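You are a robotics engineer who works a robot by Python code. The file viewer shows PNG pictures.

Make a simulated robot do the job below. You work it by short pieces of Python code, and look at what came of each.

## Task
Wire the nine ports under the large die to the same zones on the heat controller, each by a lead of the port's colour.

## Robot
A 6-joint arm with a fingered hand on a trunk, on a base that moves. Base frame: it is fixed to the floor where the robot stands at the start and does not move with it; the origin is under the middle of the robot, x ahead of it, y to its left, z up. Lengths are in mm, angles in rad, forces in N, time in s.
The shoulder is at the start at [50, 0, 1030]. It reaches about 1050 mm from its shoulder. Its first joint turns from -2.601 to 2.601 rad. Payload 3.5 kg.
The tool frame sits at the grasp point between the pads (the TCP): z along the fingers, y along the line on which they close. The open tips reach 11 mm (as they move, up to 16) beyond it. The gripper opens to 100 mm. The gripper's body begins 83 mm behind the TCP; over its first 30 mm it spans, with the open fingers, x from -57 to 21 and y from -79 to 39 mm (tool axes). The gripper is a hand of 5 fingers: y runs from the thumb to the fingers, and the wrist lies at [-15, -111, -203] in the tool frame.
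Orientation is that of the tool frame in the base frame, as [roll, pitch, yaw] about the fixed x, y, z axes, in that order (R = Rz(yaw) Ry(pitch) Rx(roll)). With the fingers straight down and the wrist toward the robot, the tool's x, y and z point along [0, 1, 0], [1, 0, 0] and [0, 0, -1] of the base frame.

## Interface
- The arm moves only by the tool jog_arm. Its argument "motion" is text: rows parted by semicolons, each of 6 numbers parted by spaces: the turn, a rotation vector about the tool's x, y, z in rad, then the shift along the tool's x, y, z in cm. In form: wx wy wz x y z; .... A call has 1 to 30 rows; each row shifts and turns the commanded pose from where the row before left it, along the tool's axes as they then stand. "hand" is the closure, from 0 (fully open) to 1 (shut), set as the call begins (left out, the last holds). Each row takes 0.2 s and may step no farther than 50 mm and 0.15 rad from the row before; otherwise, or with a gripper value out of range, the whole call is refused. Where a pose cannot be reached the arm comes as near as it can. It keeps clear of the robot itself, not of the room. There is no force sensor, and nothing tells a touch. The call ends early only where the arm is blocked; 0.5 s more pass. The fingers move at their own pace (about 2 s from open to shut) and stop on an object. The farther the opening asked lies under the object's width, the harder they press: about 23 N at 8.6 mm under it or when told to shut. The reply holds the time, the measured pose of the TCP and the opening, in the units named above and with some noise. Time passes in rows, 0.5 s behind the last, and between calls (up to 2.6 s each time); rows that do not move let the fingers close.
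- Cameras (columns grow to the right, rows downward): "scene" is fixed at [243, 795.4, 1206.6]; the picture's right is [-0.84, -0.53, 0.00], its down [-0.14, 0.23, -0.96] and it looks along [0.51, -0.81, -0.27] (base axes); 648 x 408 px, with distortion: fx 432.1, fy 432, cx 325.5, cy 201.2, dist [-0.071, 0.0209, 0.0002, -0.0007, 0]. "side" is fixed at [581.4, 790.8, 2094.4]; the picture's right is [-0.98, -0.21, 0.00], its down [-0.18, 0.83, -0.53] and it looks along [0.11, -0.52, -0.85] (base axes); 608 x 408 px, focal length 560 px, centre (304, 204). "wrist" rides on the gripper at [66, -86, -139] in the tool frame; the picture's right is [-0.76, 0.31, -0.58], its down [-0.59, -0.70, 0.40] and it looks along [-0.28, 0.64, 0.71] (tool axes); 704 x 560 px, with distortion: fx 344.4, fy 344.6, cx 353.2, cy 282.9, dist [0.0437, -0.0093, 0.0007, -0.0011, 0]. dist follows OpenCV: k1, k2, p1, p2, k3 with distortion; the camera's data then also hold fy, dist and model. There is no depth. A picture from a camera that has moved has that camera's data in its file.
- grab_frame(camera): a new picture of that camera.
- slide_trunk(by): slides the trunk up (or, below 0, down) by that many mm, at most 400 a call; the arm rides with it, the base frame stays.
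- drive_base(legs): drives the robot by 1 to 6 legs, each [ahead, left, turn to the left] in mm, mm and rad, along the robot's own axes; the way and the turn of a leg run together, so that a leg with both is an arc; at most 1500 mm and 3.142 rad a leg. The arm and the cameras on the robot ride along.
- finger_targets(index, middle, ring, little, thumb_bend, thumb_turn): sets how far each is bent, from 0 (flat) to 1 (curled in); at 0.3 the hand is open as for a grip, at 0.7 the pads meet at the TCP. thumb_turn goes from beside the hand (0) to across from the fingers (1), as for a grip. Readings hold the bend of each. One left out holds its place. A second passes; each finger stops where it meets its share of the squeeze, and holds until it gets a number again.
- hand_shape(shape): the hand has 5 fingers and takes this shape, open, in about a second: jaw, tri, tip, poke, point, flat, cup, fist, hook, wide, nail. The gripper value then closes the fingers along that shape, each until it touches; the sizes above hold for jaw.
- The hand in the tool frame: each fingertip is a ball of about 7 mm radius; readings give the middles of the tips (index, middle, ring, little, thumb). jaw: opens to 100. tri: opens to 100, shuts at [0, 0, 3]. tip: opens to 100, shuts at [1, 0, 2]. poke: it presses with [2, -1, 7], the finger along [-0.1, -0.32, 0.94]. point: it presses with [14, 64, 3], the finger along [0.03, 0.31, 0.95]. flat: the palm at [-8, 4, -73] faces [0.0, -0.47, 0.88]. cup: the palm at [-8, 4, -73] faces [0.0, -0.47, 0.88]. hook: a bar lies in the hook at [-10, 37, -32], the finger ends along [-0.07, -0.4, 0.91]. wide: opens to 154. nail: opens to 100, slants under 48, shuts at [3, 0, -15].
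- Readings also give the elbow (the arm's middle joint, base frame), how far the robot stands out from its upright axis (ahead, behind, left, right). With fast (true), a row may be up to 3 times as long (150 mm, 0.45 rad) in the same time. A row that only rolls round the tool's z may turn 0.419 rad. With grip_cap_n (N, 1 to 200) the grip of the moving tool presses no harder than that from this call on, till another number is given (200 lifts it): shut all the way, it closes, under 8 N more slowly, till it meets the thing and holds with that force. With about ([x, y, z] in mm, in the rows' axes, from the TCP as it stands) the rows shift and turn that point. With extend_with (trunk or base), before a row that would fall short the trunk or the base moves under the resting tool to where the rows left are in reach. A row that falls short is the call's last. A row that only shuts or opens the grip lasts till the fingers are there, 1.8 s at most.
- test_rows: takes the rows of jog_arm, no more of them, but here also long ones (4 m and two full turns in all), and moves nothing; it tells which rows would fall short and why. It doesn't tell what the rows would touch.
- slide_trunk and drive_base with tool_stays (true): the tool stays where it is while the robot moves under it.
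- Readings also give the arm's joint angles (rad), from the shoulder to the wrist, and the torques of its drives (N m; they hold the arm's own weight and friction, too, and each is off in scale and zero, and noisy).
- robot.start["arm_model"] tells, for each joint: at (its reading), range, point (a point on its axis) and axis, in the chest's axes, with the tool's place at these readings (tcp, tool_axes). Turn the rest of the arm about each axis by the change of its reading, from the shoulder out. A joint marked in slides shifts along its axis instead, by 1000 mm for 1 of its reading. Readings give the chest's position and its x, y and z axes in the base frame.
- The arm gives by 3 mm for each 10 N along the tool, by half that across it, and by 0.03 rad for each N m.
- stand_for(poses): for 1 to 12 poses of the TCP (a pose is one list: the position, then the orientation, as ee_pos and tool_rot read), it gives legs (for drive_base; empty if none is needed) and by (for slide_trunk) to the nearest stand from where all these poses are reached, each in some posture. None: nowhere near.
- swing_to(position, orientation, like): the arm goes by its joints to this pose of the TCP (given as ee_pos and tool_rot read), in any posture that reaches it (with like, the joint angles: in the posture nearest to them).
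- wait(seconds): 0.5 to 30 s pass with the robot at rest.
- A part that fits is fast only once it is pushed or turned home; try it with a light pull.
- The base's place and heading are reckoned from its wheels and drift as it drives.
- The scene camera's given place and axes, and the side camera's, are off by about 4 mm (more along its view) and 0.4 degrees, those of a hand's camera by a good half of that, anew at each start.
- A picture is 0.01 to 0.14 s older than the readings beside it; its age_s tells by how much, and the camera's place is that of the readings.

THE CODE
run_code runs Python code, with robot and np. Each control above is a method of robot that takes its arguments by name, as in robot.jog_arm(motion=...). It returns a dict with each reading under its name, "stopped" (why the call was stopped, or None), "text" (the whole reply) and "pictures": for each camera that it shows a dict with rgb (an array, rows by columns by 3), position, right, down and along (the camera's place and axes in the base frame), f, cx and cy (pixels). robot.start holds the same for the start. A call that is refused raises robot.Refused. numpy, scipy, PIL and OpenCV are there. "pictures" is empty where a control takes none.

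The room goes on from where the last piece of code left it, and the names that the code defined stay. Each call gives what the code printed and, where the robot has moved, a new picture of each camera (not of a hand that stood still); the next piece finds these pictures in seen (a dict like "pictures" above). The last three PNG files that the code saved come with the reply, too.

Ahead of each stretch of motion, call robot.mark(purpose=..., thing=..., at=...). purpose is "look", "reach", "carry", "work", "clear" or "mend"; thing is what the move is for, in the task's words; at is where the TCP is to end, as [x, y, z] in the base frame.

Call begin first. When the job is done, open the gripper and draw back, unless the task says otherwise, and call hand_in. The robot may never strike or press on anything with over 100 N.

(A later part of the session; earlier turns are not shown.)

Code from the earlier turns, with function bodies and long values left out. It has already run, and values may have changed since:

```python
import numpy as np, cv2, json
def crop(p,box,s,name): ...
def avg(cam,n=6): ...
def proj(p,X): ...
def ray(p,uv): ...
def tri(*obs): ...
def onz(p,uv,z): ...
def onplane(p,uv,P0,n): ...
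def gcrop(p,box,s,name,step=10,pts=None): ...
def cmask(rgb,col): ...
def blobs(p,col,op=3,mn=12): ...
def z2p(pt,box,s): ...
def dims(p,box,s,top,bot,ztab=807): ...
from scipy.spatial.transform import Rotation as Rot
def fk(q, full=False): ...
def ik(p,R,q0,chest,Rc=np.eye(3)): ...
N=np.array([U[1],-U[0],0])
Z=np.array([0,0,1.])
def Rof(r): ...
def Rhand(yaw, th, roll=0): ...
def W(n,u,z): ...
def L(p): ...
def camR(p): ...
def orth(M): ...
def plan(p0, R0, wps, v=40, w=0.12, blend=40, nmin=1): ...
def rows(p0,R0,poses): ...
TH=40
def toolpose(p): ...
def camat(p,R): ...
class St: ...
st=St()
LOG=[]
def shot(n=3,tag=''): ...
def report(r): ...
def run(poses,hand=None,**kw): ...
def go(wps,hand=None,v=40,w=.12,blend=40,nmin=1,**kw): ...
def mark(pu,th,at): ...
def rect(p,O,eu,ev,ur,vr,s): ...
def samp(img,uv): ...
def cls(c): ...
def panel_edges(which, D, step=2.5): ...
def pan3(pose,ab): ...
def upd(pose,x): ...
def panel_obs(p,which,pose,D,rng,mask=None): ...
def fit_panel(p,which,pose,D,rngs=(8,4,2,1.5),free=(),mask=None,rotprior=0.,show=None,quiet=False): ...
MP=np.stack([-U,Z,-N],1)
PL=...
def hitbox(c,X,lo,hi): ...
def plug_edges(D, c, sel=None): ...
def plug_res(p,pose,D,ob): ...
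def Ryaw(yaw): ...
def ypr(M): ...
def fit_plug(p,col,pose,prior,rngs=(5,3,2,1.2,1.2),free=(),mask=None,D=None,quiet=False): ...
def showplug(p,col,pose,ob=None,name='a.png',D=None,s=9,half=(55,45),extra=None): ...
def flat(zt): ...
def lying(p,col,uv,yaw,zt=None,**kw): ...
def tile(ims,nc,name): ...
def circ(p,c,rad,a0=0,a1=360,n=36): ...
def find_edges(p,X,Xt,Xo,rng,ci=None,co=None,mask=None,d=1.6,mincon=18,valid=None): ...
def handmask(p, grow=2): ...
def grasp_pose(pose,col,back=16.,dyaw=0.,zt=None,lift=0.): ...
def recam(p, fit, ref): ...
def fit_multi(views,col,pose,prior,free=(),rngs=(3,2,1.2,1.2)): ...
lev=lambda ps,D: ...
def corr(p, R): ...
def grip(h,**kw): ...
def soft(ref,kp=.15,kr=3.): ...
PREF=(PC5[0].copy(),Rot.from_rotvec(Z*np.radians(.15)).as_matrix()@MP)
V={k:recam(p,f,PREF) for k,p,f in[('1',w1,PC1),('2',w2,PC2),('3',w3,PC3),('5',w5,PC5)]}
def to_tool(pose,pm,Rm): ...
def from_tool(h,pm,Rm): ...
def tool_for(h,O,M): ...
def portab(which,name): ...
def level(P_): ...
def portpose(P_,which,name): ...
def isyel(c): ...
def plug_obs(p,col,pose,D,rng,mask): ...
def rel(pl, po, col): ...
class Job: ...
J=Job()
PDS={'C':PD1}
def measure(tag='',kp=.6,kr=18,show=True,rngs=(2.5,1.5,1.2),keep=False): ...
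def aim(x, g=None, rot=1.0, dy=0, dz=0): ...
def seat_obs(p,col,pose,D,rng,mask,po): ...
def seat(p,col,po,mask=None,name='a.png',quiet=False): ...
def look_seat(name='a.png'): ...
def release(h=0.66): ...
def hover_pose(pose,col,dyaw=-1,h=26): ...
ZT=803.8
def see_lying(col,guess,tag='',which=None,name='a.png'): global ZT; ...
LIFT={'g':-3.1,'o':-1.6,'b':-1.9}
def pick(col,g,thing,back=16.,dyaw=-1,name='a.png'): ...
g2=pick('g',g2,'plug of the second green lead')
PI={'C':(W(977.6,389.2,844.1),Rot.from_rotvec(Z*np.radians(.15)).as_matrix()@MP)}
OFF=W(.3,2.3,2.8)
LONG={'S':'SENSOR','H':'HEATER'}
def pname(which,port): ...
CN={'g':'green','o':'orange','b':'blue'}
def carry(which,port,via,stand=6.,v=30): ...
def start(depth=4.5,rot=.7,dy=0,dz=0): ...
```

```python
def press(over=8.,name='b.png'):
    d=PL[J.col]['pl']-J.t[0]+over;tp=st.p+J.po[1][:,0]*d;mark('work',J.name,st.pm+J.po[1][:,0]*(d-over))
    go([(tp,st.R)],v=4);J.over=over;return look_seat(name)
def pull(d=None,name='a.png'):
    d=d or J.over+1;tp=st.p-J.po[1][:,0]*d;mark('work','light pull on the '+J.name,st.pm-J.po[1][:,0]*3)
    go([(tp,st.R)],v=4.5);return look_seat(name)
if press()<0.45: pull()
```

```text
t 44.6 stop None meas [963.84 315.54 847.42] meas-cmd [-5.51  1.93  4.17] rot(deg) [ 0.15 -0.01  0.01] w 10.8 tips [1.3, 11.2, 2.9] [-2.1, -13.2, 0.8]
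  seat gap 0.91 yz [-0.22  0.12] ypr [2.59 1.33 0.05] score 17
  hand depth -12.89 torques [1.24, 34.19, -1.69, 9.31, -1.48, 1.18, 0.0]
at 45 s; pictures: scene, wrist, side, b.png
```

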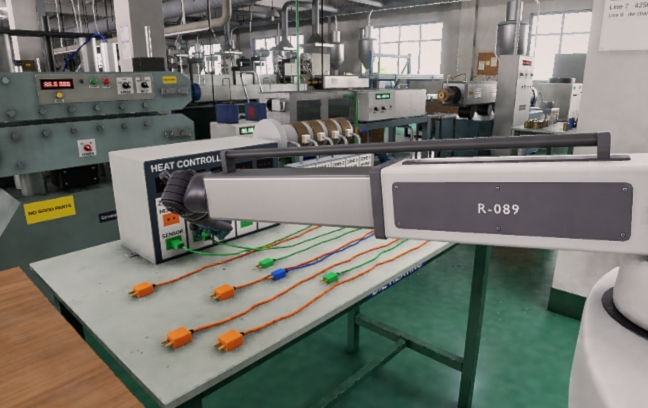

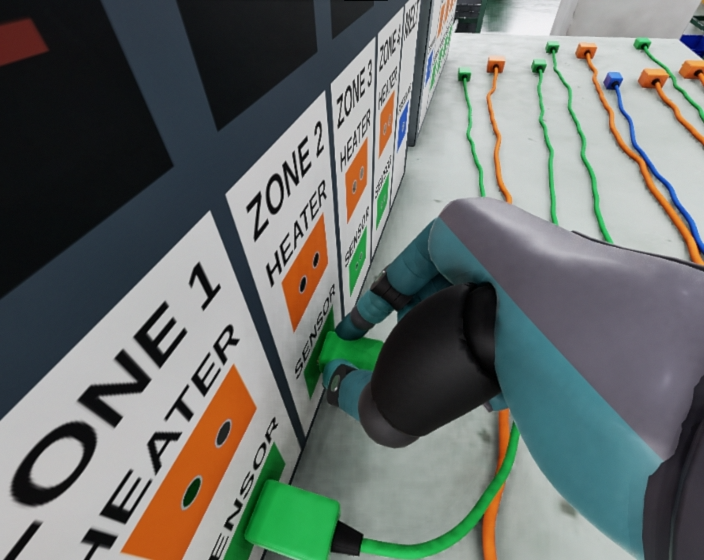

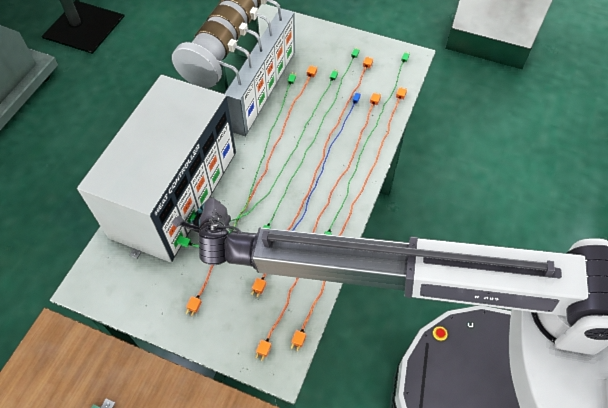

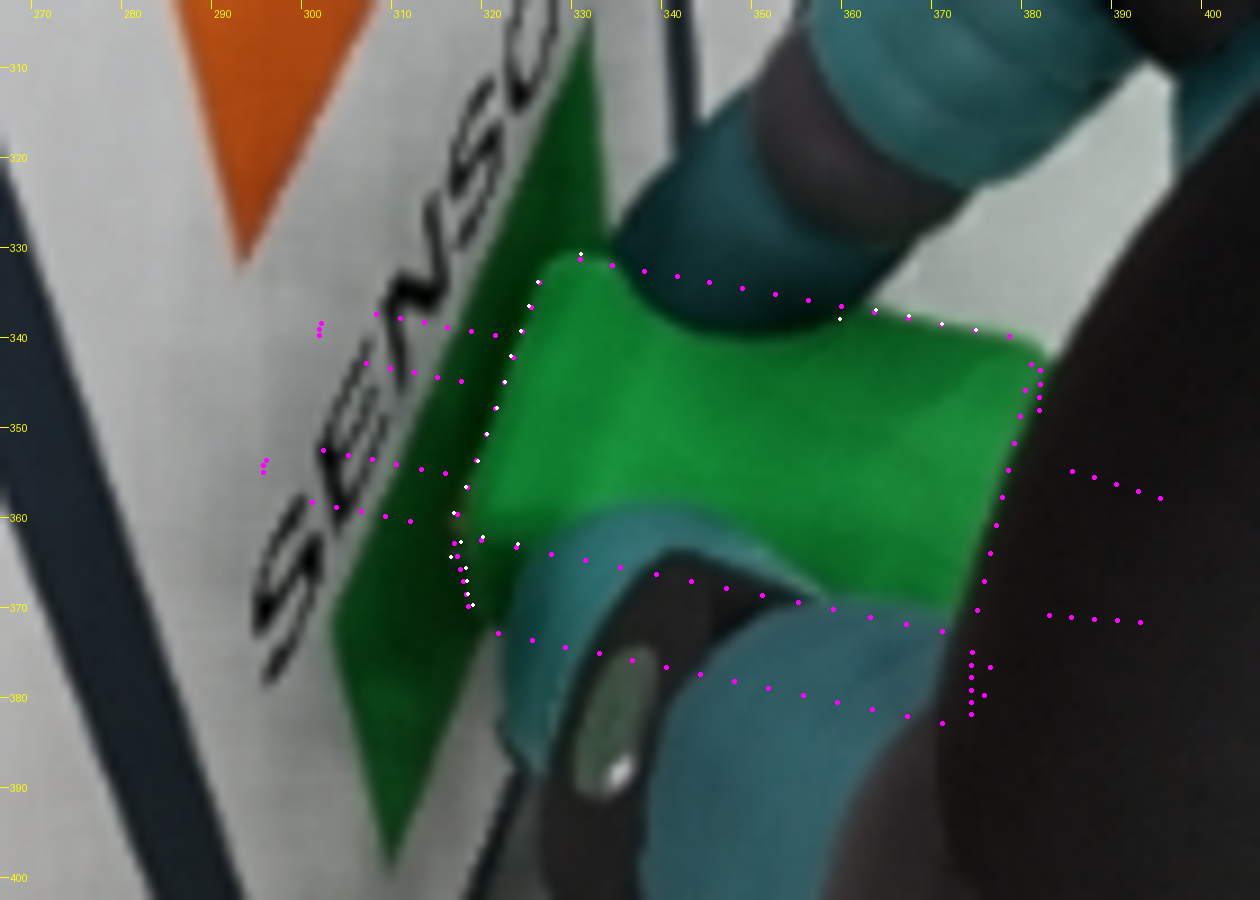

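```python
def nudge(dx,dy=0,dz=0,yaw=0,v=2.5,name='a.png'):
    M=J.po[1];tp=st.p+M@np.array([dx,dy,dz]);mark('work',J.name,st.pm+M@np.array([min(dx,1),0,0]))
    go([(tp,Rot.from_rotvec(Z*np.radians(yaw)).as_matrix()@st.R)],v=v);return look_seat(name)
nudge(2.0,0.5,-2.0,-2)
```

```text
t 45.3 stop None meas [965.35 316.98 848.33] meas-cmd [-6.01  2.87  7.08] rot(deg) [ 0.13  0.01 -0.03] w 10.8 tips [1.3, 11.2, 2.9] [-4.1, -12.2, 1.0]
  seat gap 0.90 yz [-0.22  0.12] ypr [2.96 1.24 0.1 ] score 15
  hand depth -11.69 torques [1.57, 30.57, -1.51, 12.94, -1.26, 1.37, 0.01]
at 45 s; pictures: scene, wrist, side, a.png
```

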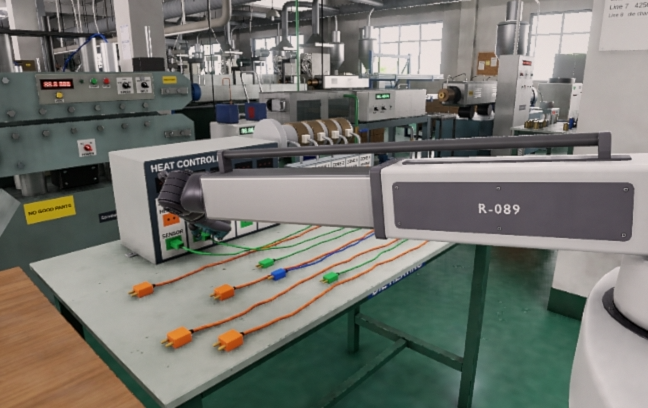

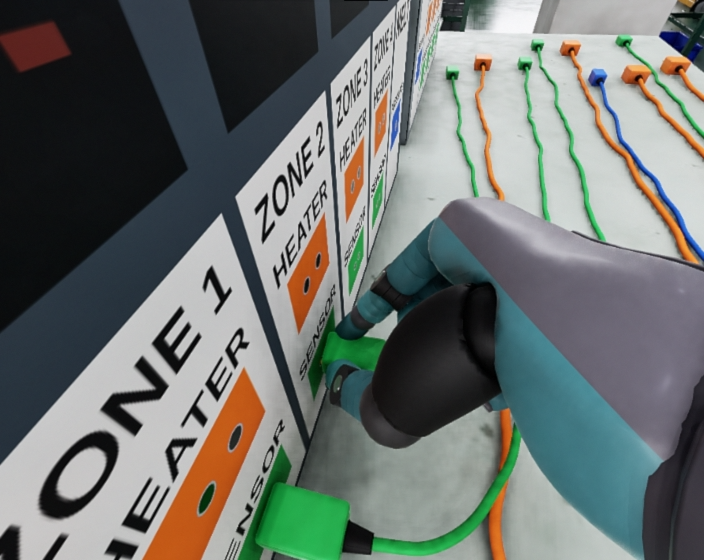

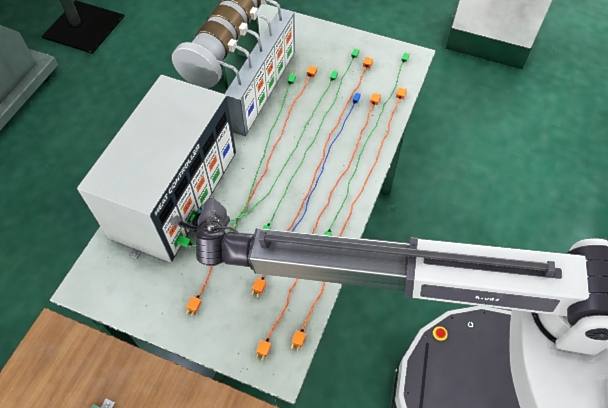

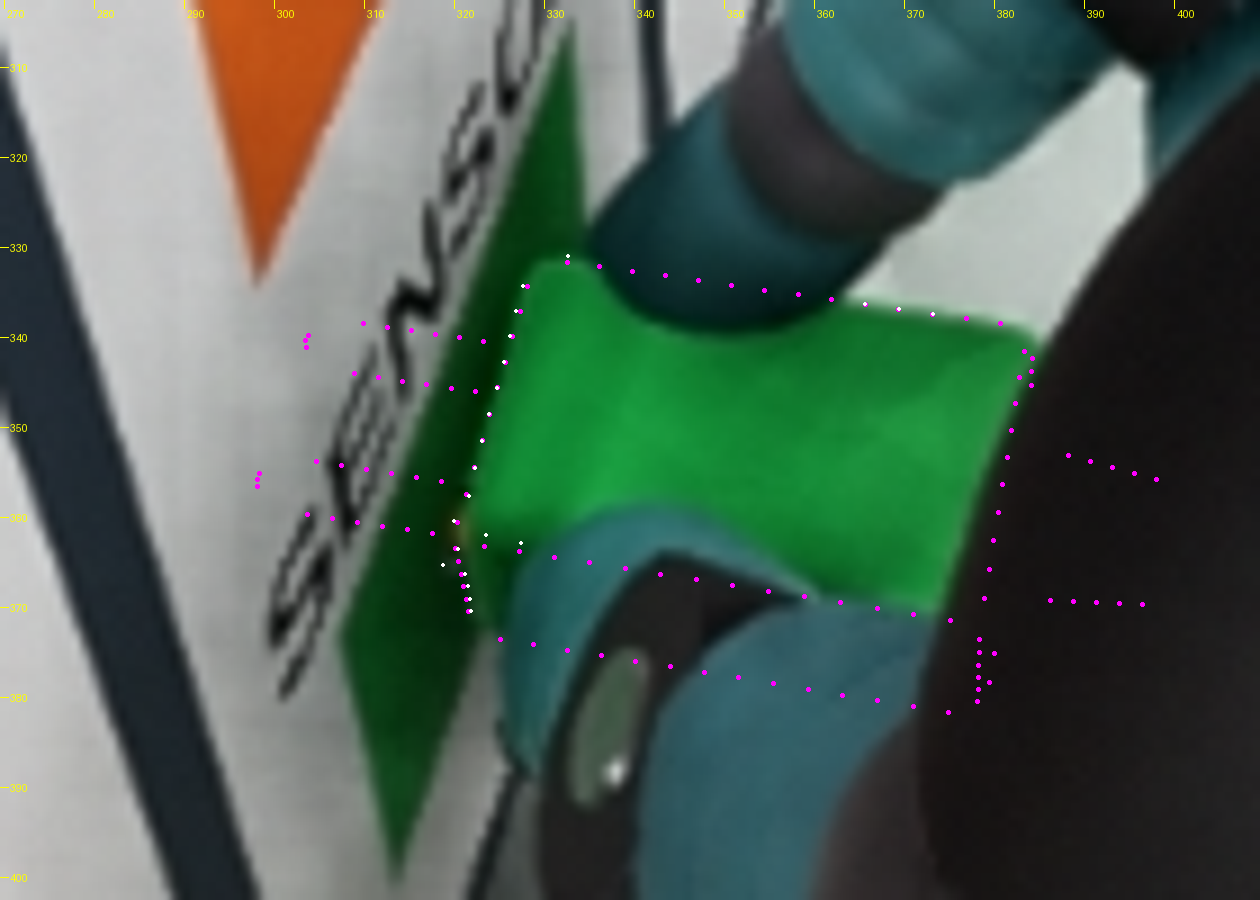

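```python
def to_shoulders(depth=-37.5,dz=0.,hopen=.70):
    po=J.po;M=po[1];R=Rhand(0,TH);R=M@Ryaw(0).T@R
    tgt=po[0]+M@np.array([depth,0,dz])-R@np.array([.8,-.3,2.6])
    mark('work',J.name,tgt)
    a=st.pm-OFF-M[:,0]*1
    run([(st.p+(a-st.p)*.7,st.R),(a,st.R)],hand=hopen)
    go([(tgt-OFF,R)],v=10)
    P_,_=fit_panel(shot(1),J.which,J.P[J.which],PDS[J.which],rngs=(6,3,2,1.5),mask=handmask(LOG[-1]),quiet=True);po=portpose(P_,J.which,J.port)
    print('  pinch in port frame',po[1].T@(st.pm+st.Rm@np.array([.8,-.3,2.6])-po[0]))
to_shoulders();look_seat()
```

```text
t 46.1 stop None meas [963.87 316.93 847.13] meas-cmd [-0.18  2.25  1.61] rot(deg) [ 0.21 -0.04  0.14] w 16.3 tips [0.8, 13.8, 3.2] [-4.1, -15.4, 1.1]
t 47.6 stop None meas [936.89 317.8  846.93] meas-cmd [-0.07  1.73  3.3 ] rot(deg) [0.03 0.1  0.05] w 32.0 tips [0.1, 22.6, 3.8] [0.2, -24.2, 2.0]
  pinch in port frame [-38.62  -0.49   0.97]
  seat gap 1.33 yz [-0.33  0.25] ypr [ 3.5  -0.05 -0.08] score 61
  hand depth -40.90 torques [-0.07, 30.57, -2.16, -7.01, -0.94, -0.14, -0.2]
at 48 s; pictures: scene, wrist, side, a.png
```

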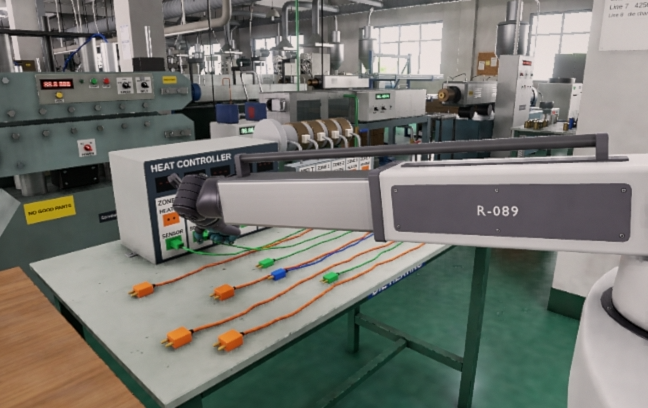

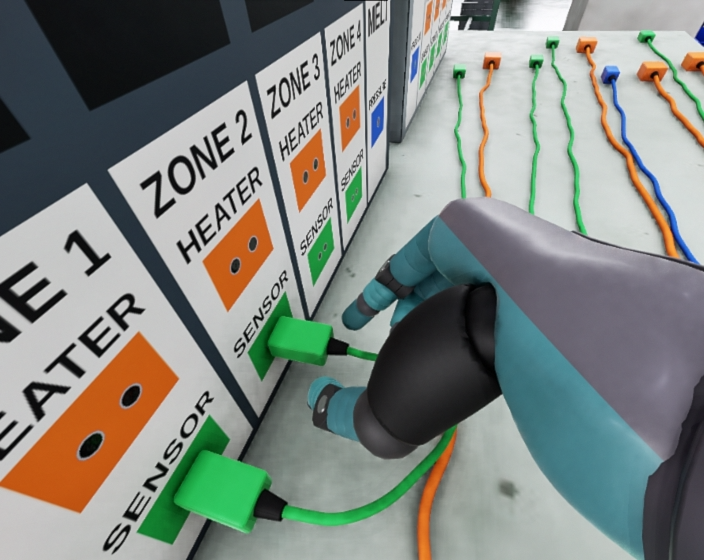

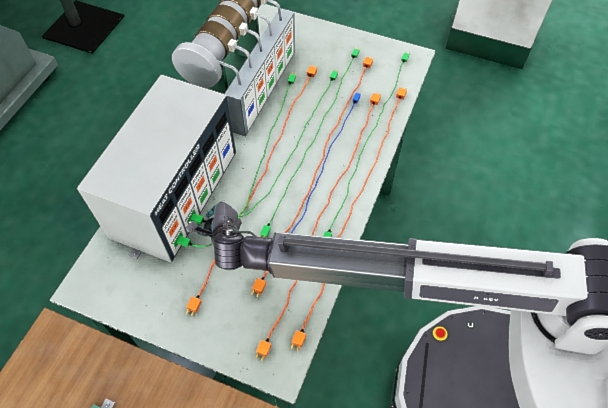

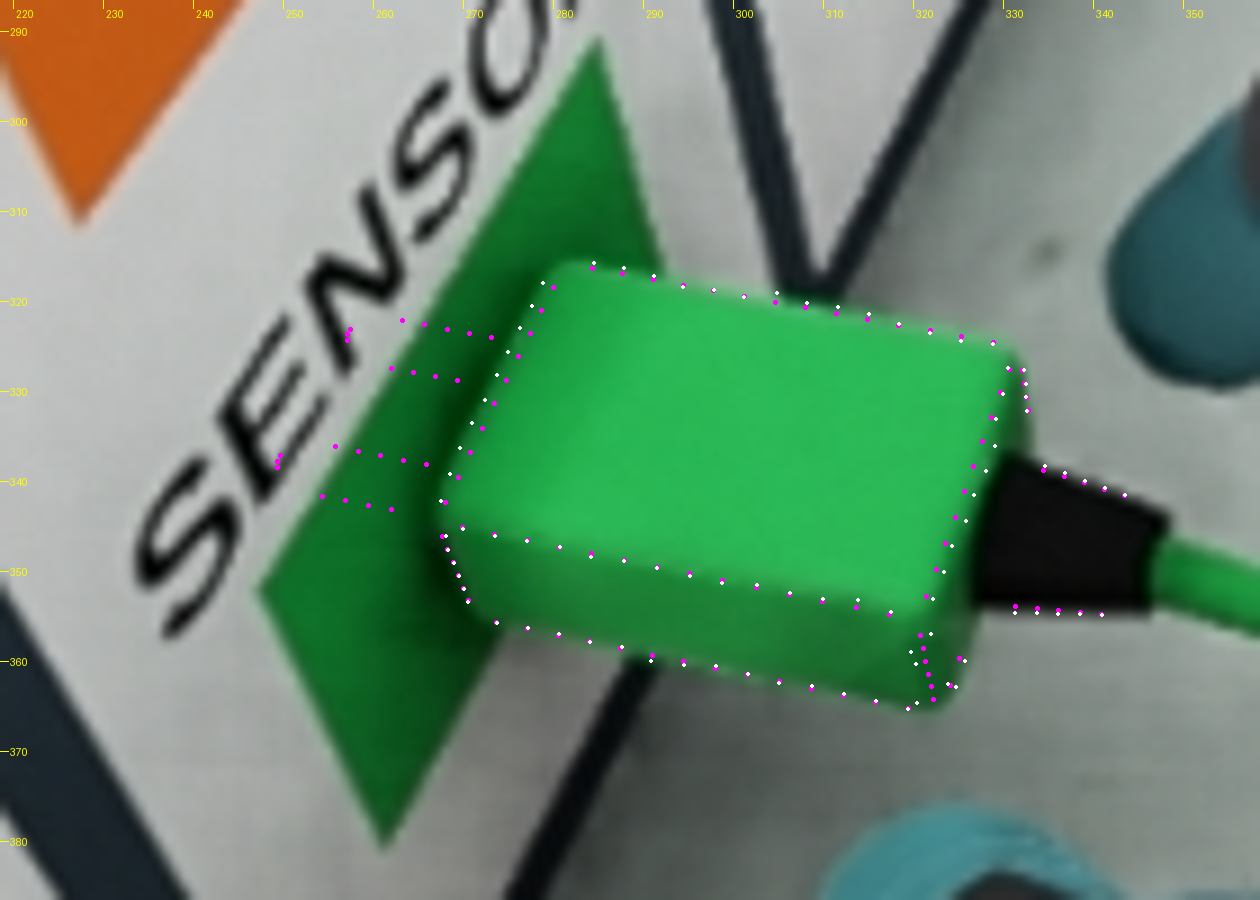

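```python
M=J.po[1];mark('work',J.name,st.pm+M[:,0]*2)
a=st.p+M@np.array([0,.3,-1.5])
run([(a,st.R)]*5,hand=1.0)
look_seat('b.png')
nudge(9,v=3)
```

```text
t 49.0 stop None meas [937.57 317.36 844.79] meas-cmd [0.61 1.   2.65] rot(deg) [0.09 0.16 0.2 ] w 10.8 tips [0.1, 16.4, 3.5] [0.7, -9.0, 2.5]
  seat gap 1.29 yz [-0.27  0.23] ypr [ 3.33  0.21 -0.01] score 54
  hand depth -40.93 torques [0.09, 30.47, -0.87, -6.54, -1.08, -0.21, -0.2]
t 50.5 stop None meas [940.5  317.21 845.88] meas-cmd [-5.46  0.8   3.73] rot(deg) [ 0.13  0.4  -0.21] w 2.2 tips [0.8, 10.7, 2.1] [-2.0, -6.0, 2.6]
  seat gap 0.43 yz [-0.3   0.21] ypr [ 3.38  0.5  -0.32] score 47
  hand depth -37.23 torques [-0.45, 36.61, -1.28, 10.86, -1.65, 1.61, 0.09]
at 50 s; pictures: scene, wrist, side, b.png, a.png
```

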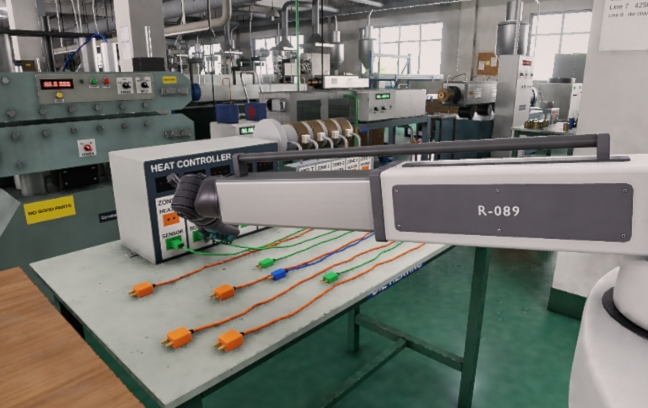

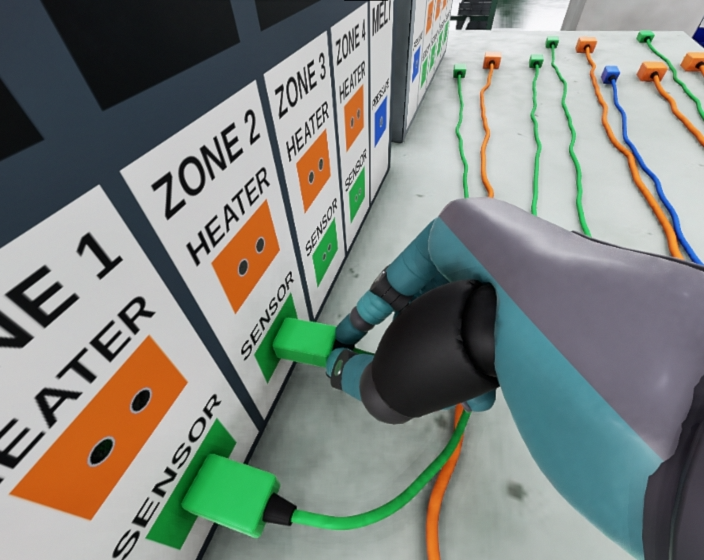

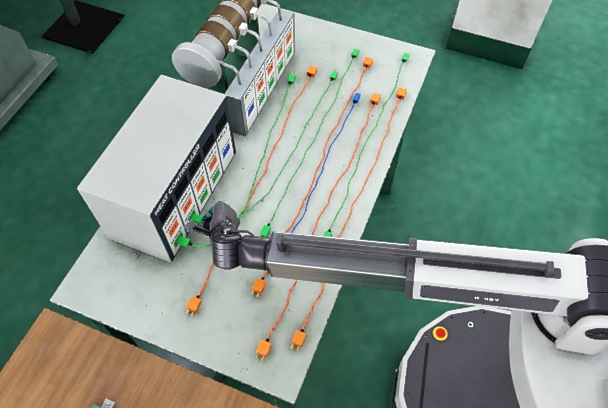

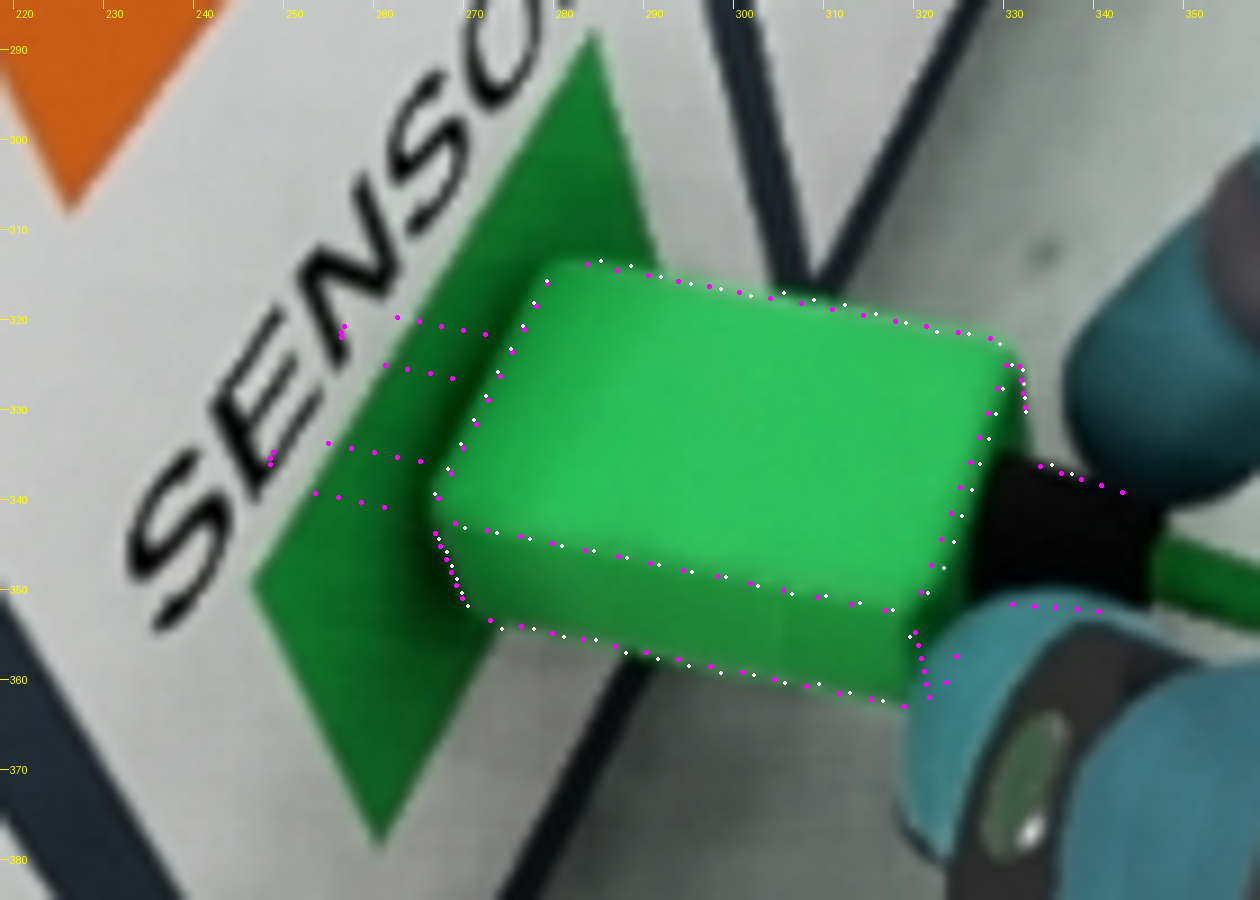

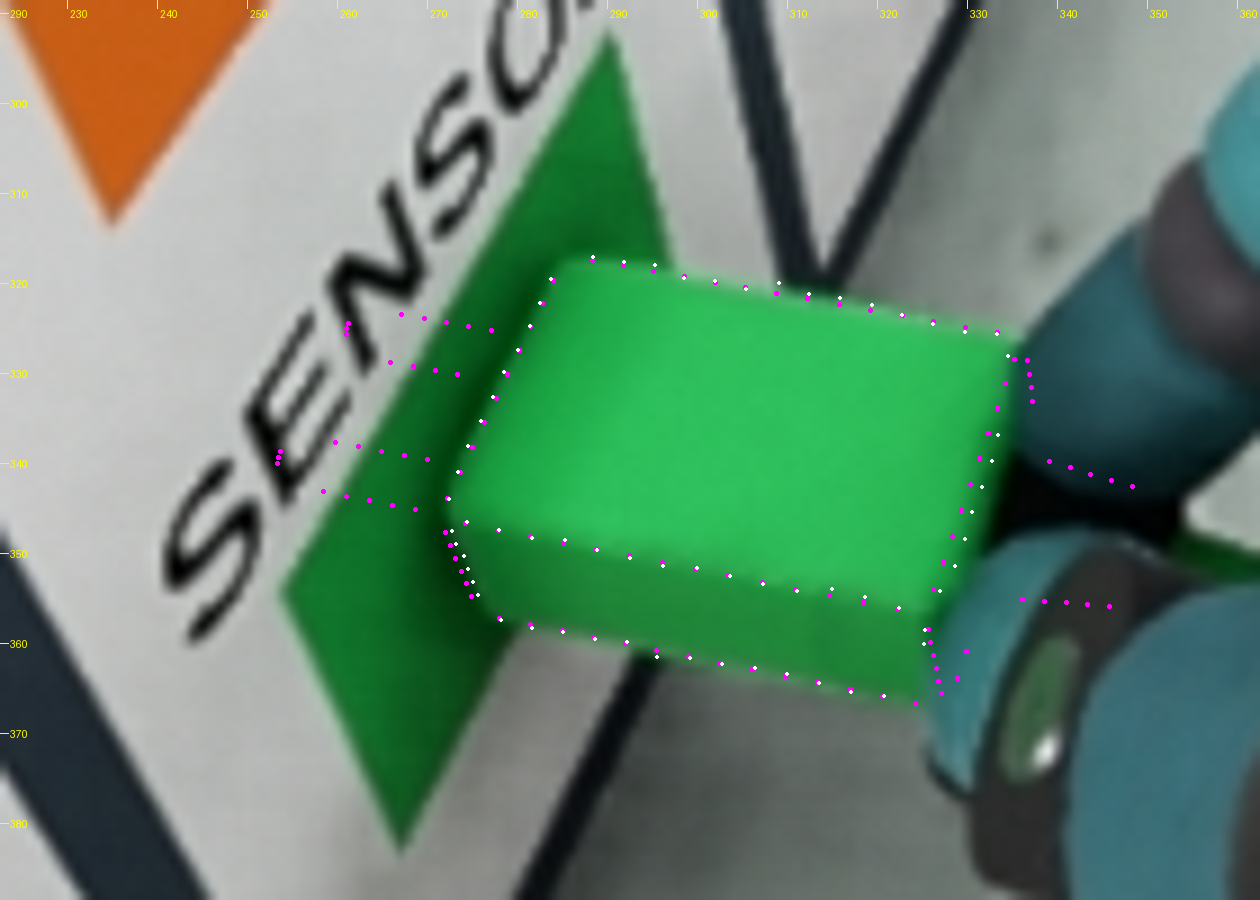

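```python
nudge(3,2.0,0,v=2)
```

```text
t 51.2 stop None meas [941.35 317.72 845.02] meas-cmd [-7.61 -0.71  2.86] rot(deg) [ 0.12  0.35 -0.53] w 1.2 tips [0.8, 10.7, 2.1] [-3.4, -5.3, 3.4]
  seat gap 0.46 yz [-0.27  0.2 ] ypr [ 3.18  0.07 -0.55] score 46
  hand depth -36.75 torques [-1.16, 37.03, -1.29, 20.56, -1.61, 2.8, 0.12]
at 51 s; pictures: scene, wrist, side, a.png
```

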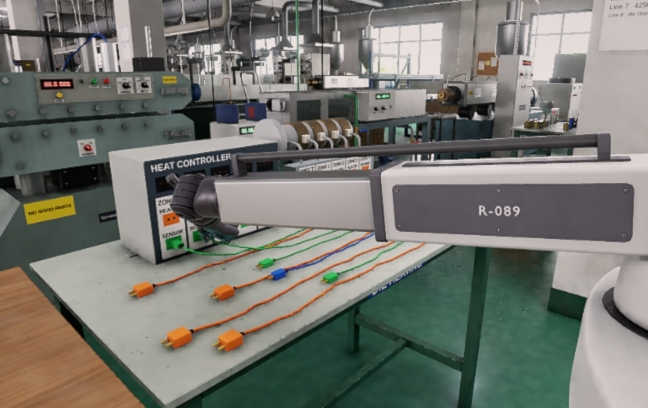

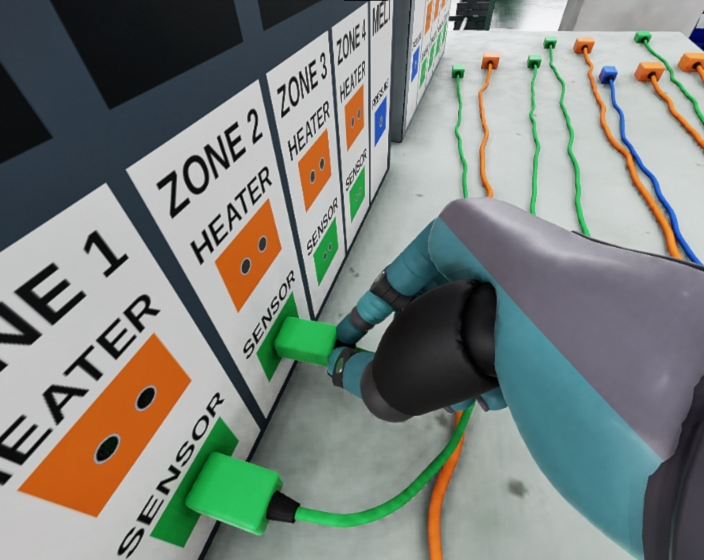

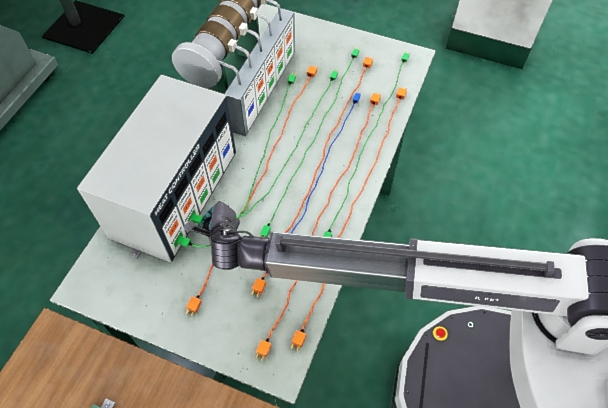

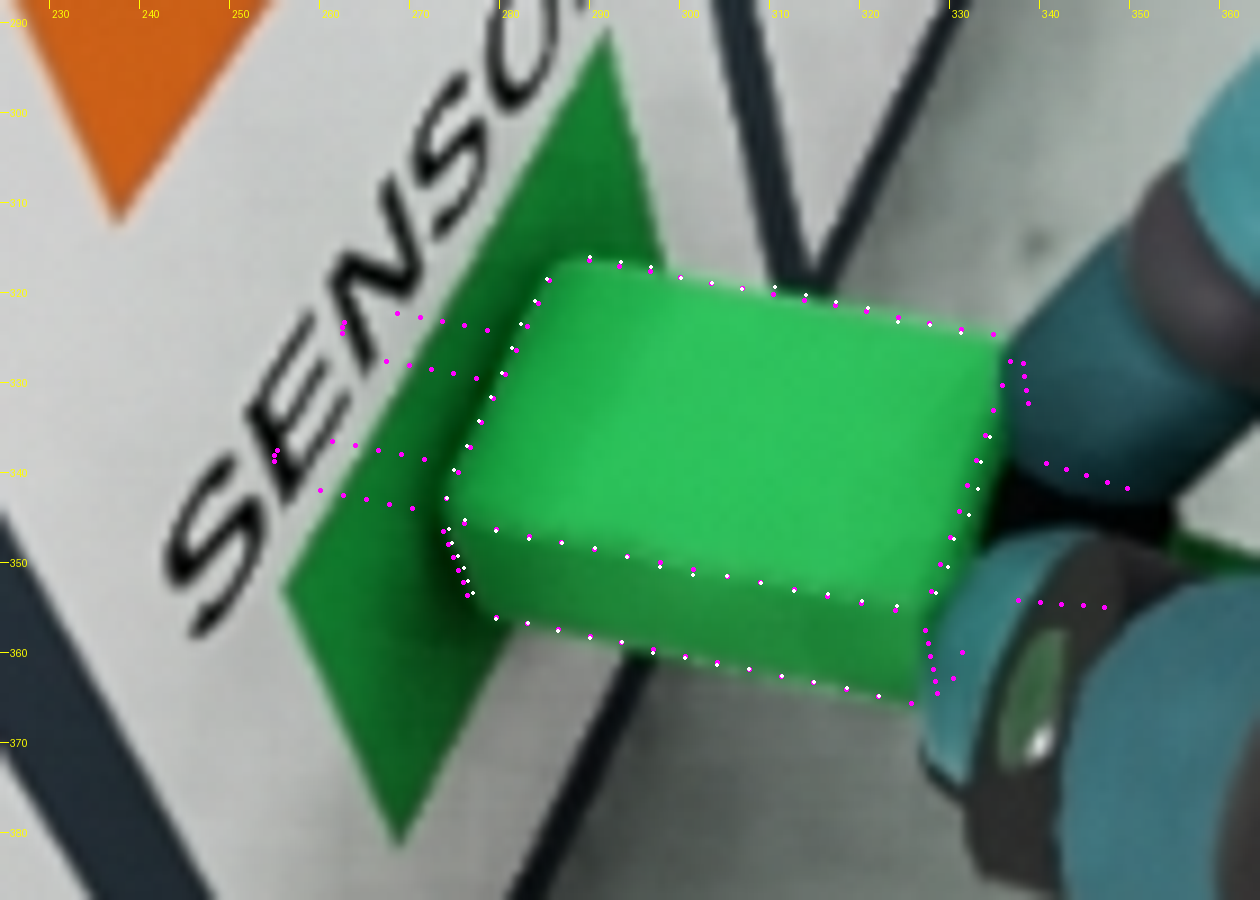

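```python
seat(J.img,'g',portpose(J.P['C'],'C','S1'),name='b.png')
M=J.po[1];tp=st.p+M@np.array([-12.5,-1.5,0]);mark('work','light pull on the '+J.name,st.pm-3*M[:,0])
go([(tp,st.R)],v=4.5);look_seat()
```

```text
seat gap 0.86 yz [-0.3  -0.02] ypr [ 0.65 -1.51 -1.98] score 69
t 52.5 stop None meas [937.75 318.93 845.35] meas-cmd [1.3  2.03 3.24] rot(deg) [0.09 0.07 0.09] w 0.1 tips [2.5, 9.3, 2.3] [-0.9, -6.5, 4.0]
  seat gap 0.63 yz [-0.12  0.11] ypr [ 1.41 -1.09 -0.66] score 55
  hand depth -39.85 torques [-0.91, 26.42, -1.82, -11.63, -0.5, -0.85, -0.43]
at 52 s; pictures: scene, wrist, side, b.png, a.png
```

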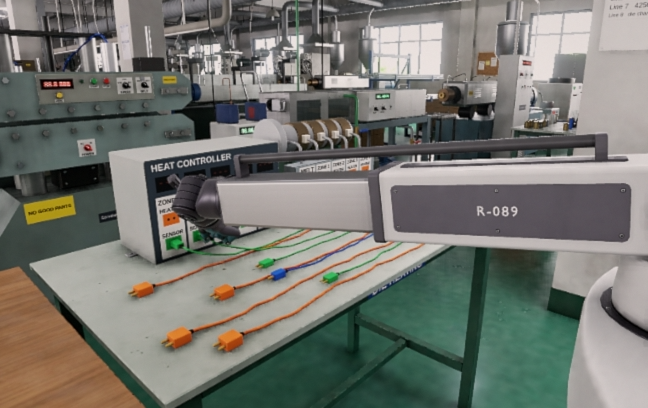

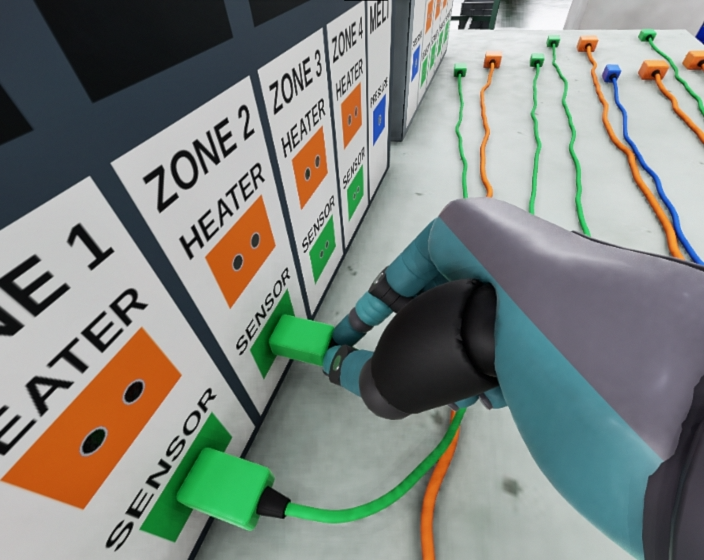

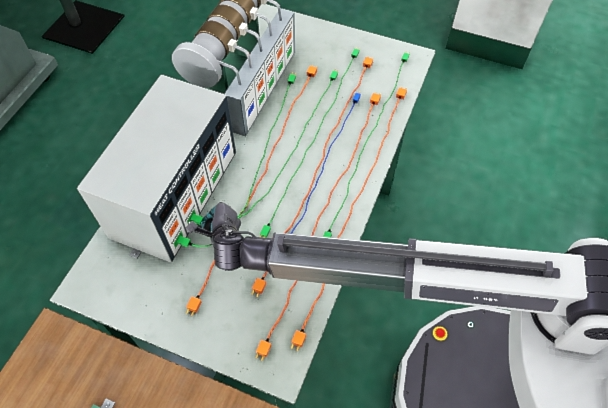

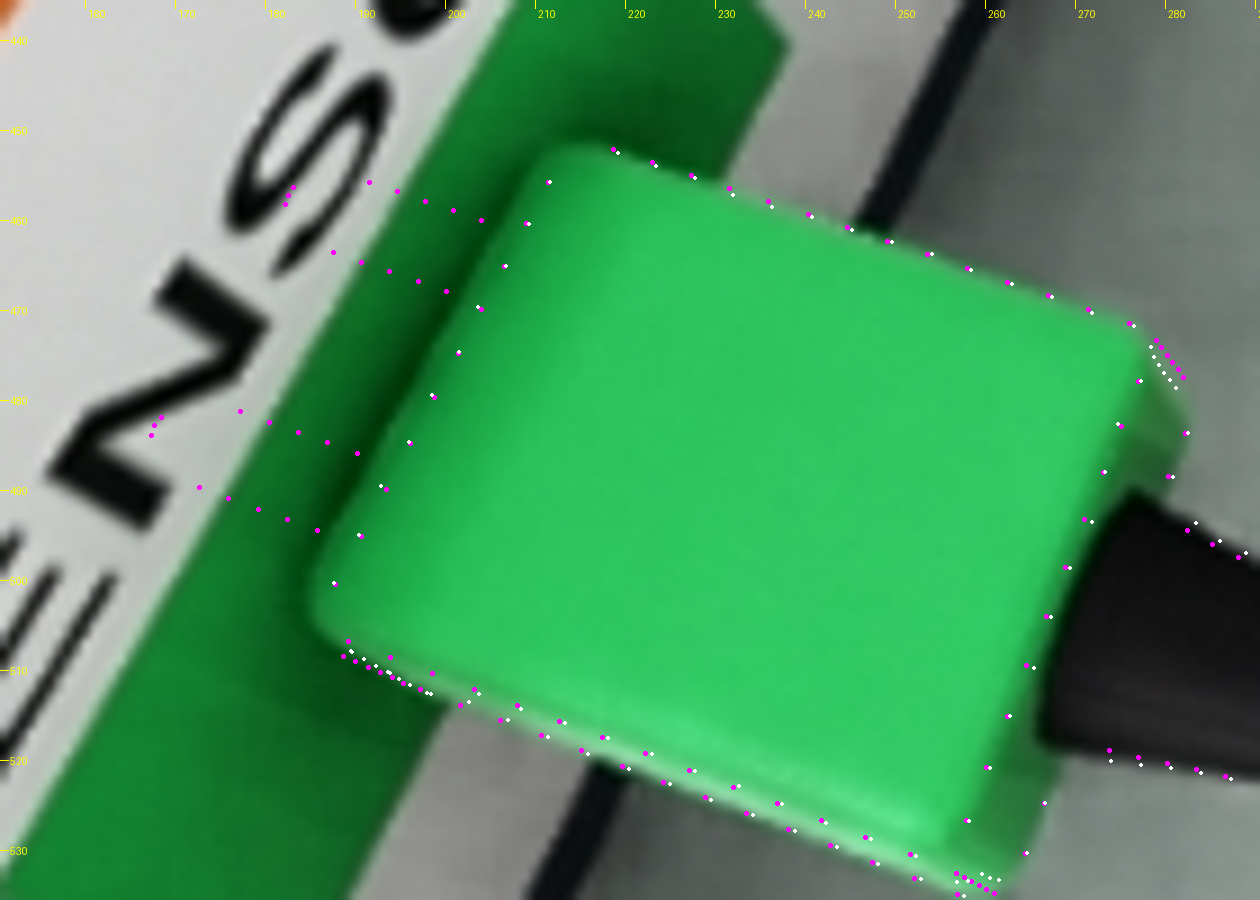

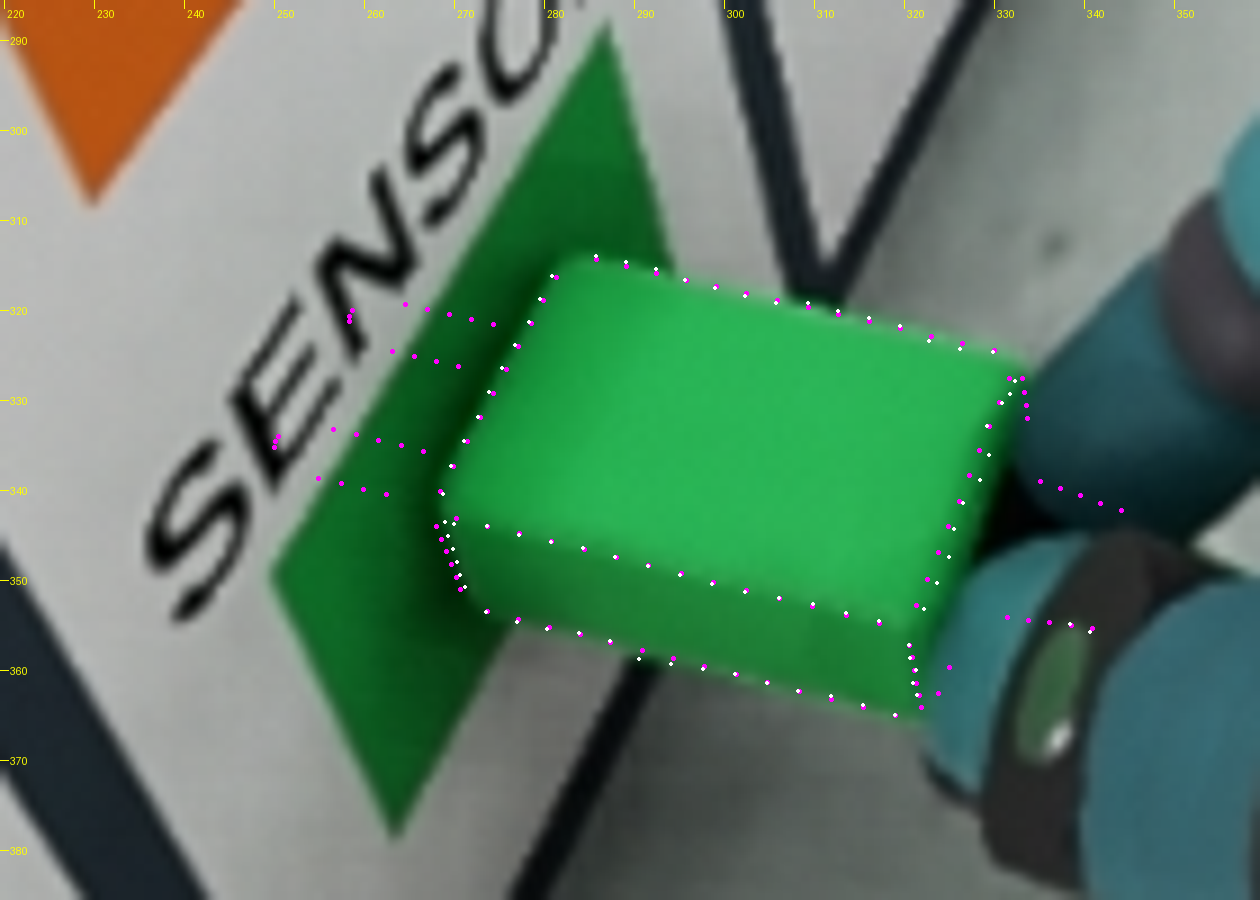

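```python
SEATD={'g':dict(PL['g'],L=29.9),'o':dict(PL['o'],L=30.),'b':PL['b']}
_src=seat
def seat(p,col,po,mask=None,name='a.png',quiet=False):
    keep=PL[col];PL[col]=SEATD[col]
    try: return _src(p,col,po,mask,name,quiet)
    finally: PL[col]=keep
g3,_,_=lying(V['1'],'g',(396,524),90,zt=PREF[0][2]-40)
hp,hR=hover_pose(g3,'g');print(L(hp))
release()
mark('reach','plug of the third green lead',hp)
go([(st.p-20*N+30*Z,st.R),(W(840,275,885),Rhand(50,TH)),(hp+14*Z,hR),(hp,hR)],v=30,w=.13,blend=20)
g3=see_lying('g',g3,'hover g3L')
for pt in('S1','S2'): seat(J.img,'g',portpose(J.P['C'],'C',pt),name=None)
```

```text
plug g n 114 mad 0.16 front [793.47 281.73 809.9 ] ypr [89.86 -0.   -0.  ]
[793.36 255.05 840.51]
t 57.6 stop None meas [936.16 318.37 844.48] meas-cmd [-0.29  1.47  2.37] rot(deg) [0.   0.22 0.07] w 29.0 tips [-0.7, 23.9, 4.0] [-0.5, -25.6, 3.2]
t 61.1 stop None meas [793.14 256.1  842.9 ] meas-cmd [-0.22  1.05  2.39] rot(deg) [ 0.01 -0.13 -0.03] w 29.0 tips [-0.7, 23.9, 4.0] [-0.5, -25.6, 3.2]
panel C n 1055 mad 0.09 O [977.63 388.22 843.57] rot [0.16 0.31 0.17]
plug g n 70 mad 0.23 front [794.   280.74 809.65] ypr [89.23 -0.    0.  ]
  table 804.28
  seat gap -0.93 yz [0.09 0.14] ypr [ 0.78 -2.18  0.55] score 60
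  seat gap -0.58 yz [0.13 0.1 ] ypr [ 1.03 -2.59  0.17] score 67
at 61 s; pictures: scene, wrist, side, a.png
```

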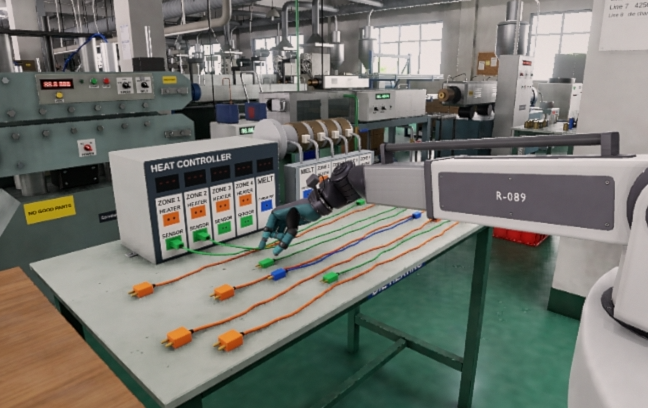

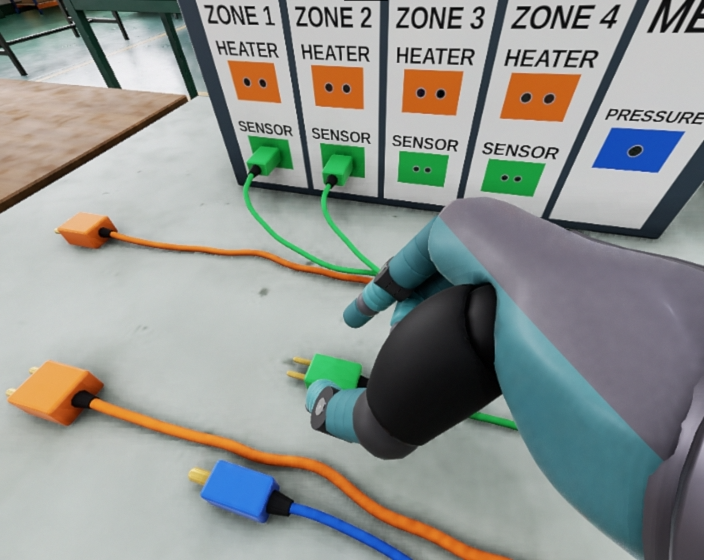

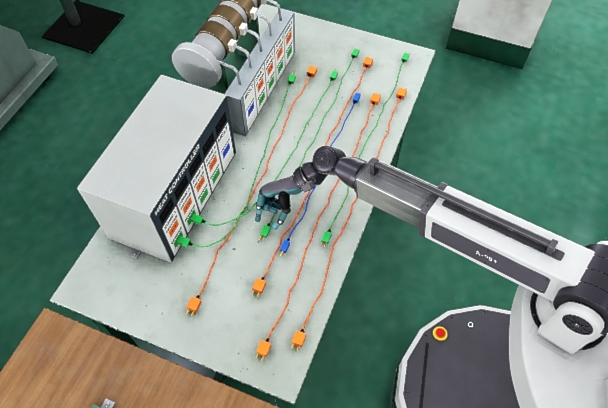

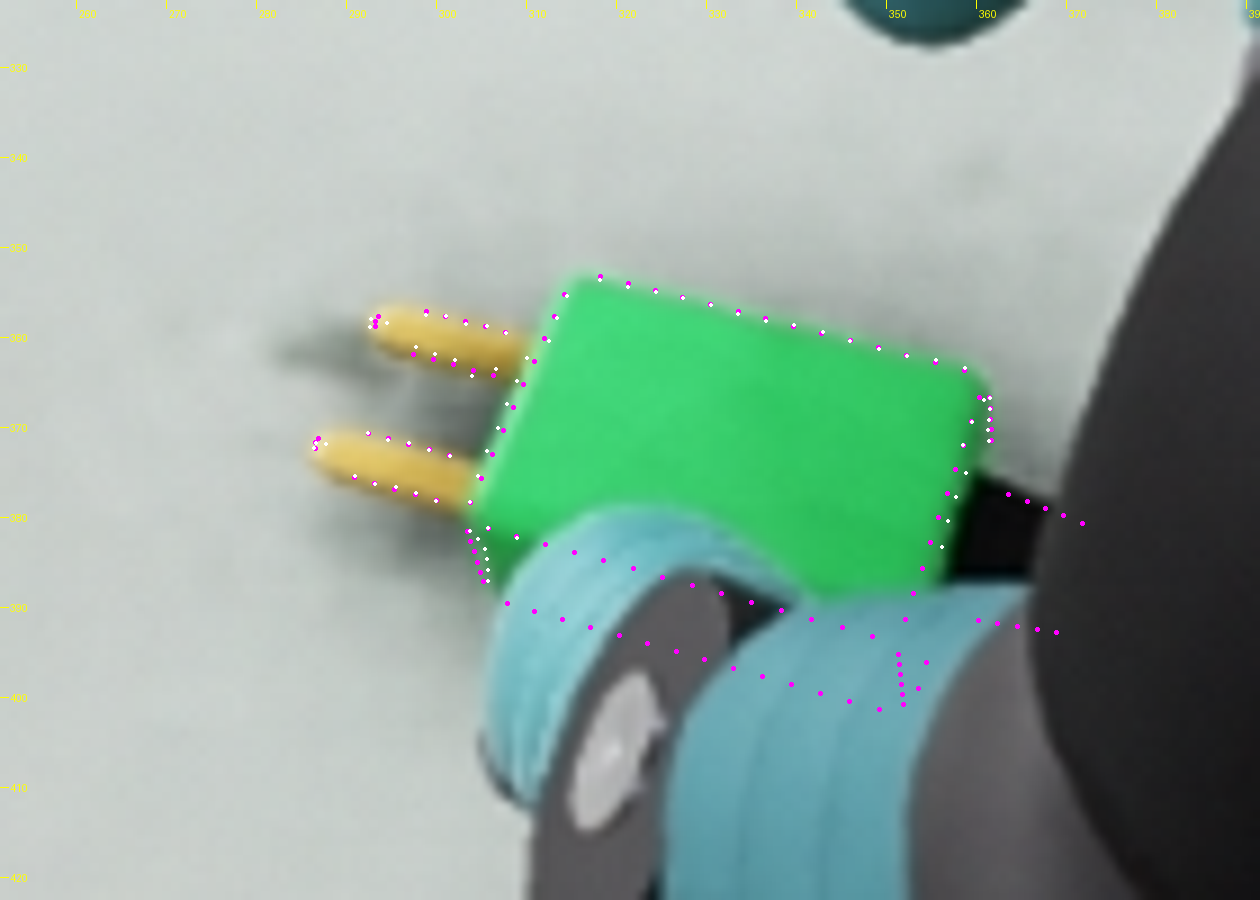

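```python
wh3=J.img;Ph3=J.P['C']
bL,Db,ob=lying(wh3,'b',(241,491),90,free=('L','W','H','pl','pr'),mask=handmask(wh3));print({k:round(float(v),2) for k,v in Db.items()});showplug(wh3,'b',bL,ob,'c.png',Db,half=(70,50))
g3=pick('g',g3,'plug of the third green lead',back=17,name='b.png')
if 11<st.r['width']<19:
    carry('C','S3',lambda tp,tR:[(st.p+35*Z+5*N,st.R),(tp-28*N+14*Z,Rhand(12,TH))])
```

```text
plug b n 94 mad 0.16 front [728.93 306.14 808.25] ypr [90.2  0.  -0. ]
{'L': 30.27, 'W': 16.76, 'H': 7.94, 'pl': 11.72, 'ps': 0.0, 'pr': 2.78, 'bl': 9.0, 'br0': 4.2, 'br1': 3.2}
t 62.4 stop None meas [794.37 260.01 811.71] meas-cmd [0.46 0.   2.84] rot(deg) [ 0.05 -0.25  0.02] w 29.1 tips [-0.7, 23.9, 4.0] [0.3, -24.5, 3.4]
t 64.1 stop None meas [793.66 260.78 812.2 ] meas-cmd [-0.24  0.78  3.33] rot(deg) [ 0.   -0.2   0.02] w 11.0 tips [2.3, 13.4, 3.0] [1.8, -15.2, 2.0]
panel C n 953 mad 0.10 O [976.53 388.1  844.02] rot [0.13 0.3  0.19]
plug g n 76 mad 0.25 front [791.02 282.33 810.11] ypr [98.1 -0.  -0. ]
  table 804.74
  tips above table [6.7, 7.1] plug centre in tool [ 3.04 -0.48  5.28] yaw in hand 9.8
  free fit vs flat [12.74  0.87  1.48] [ 2.57 -4.45 -1.61]
at 64 s; pictures: scene, wrist, side, c.png, b.png
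```

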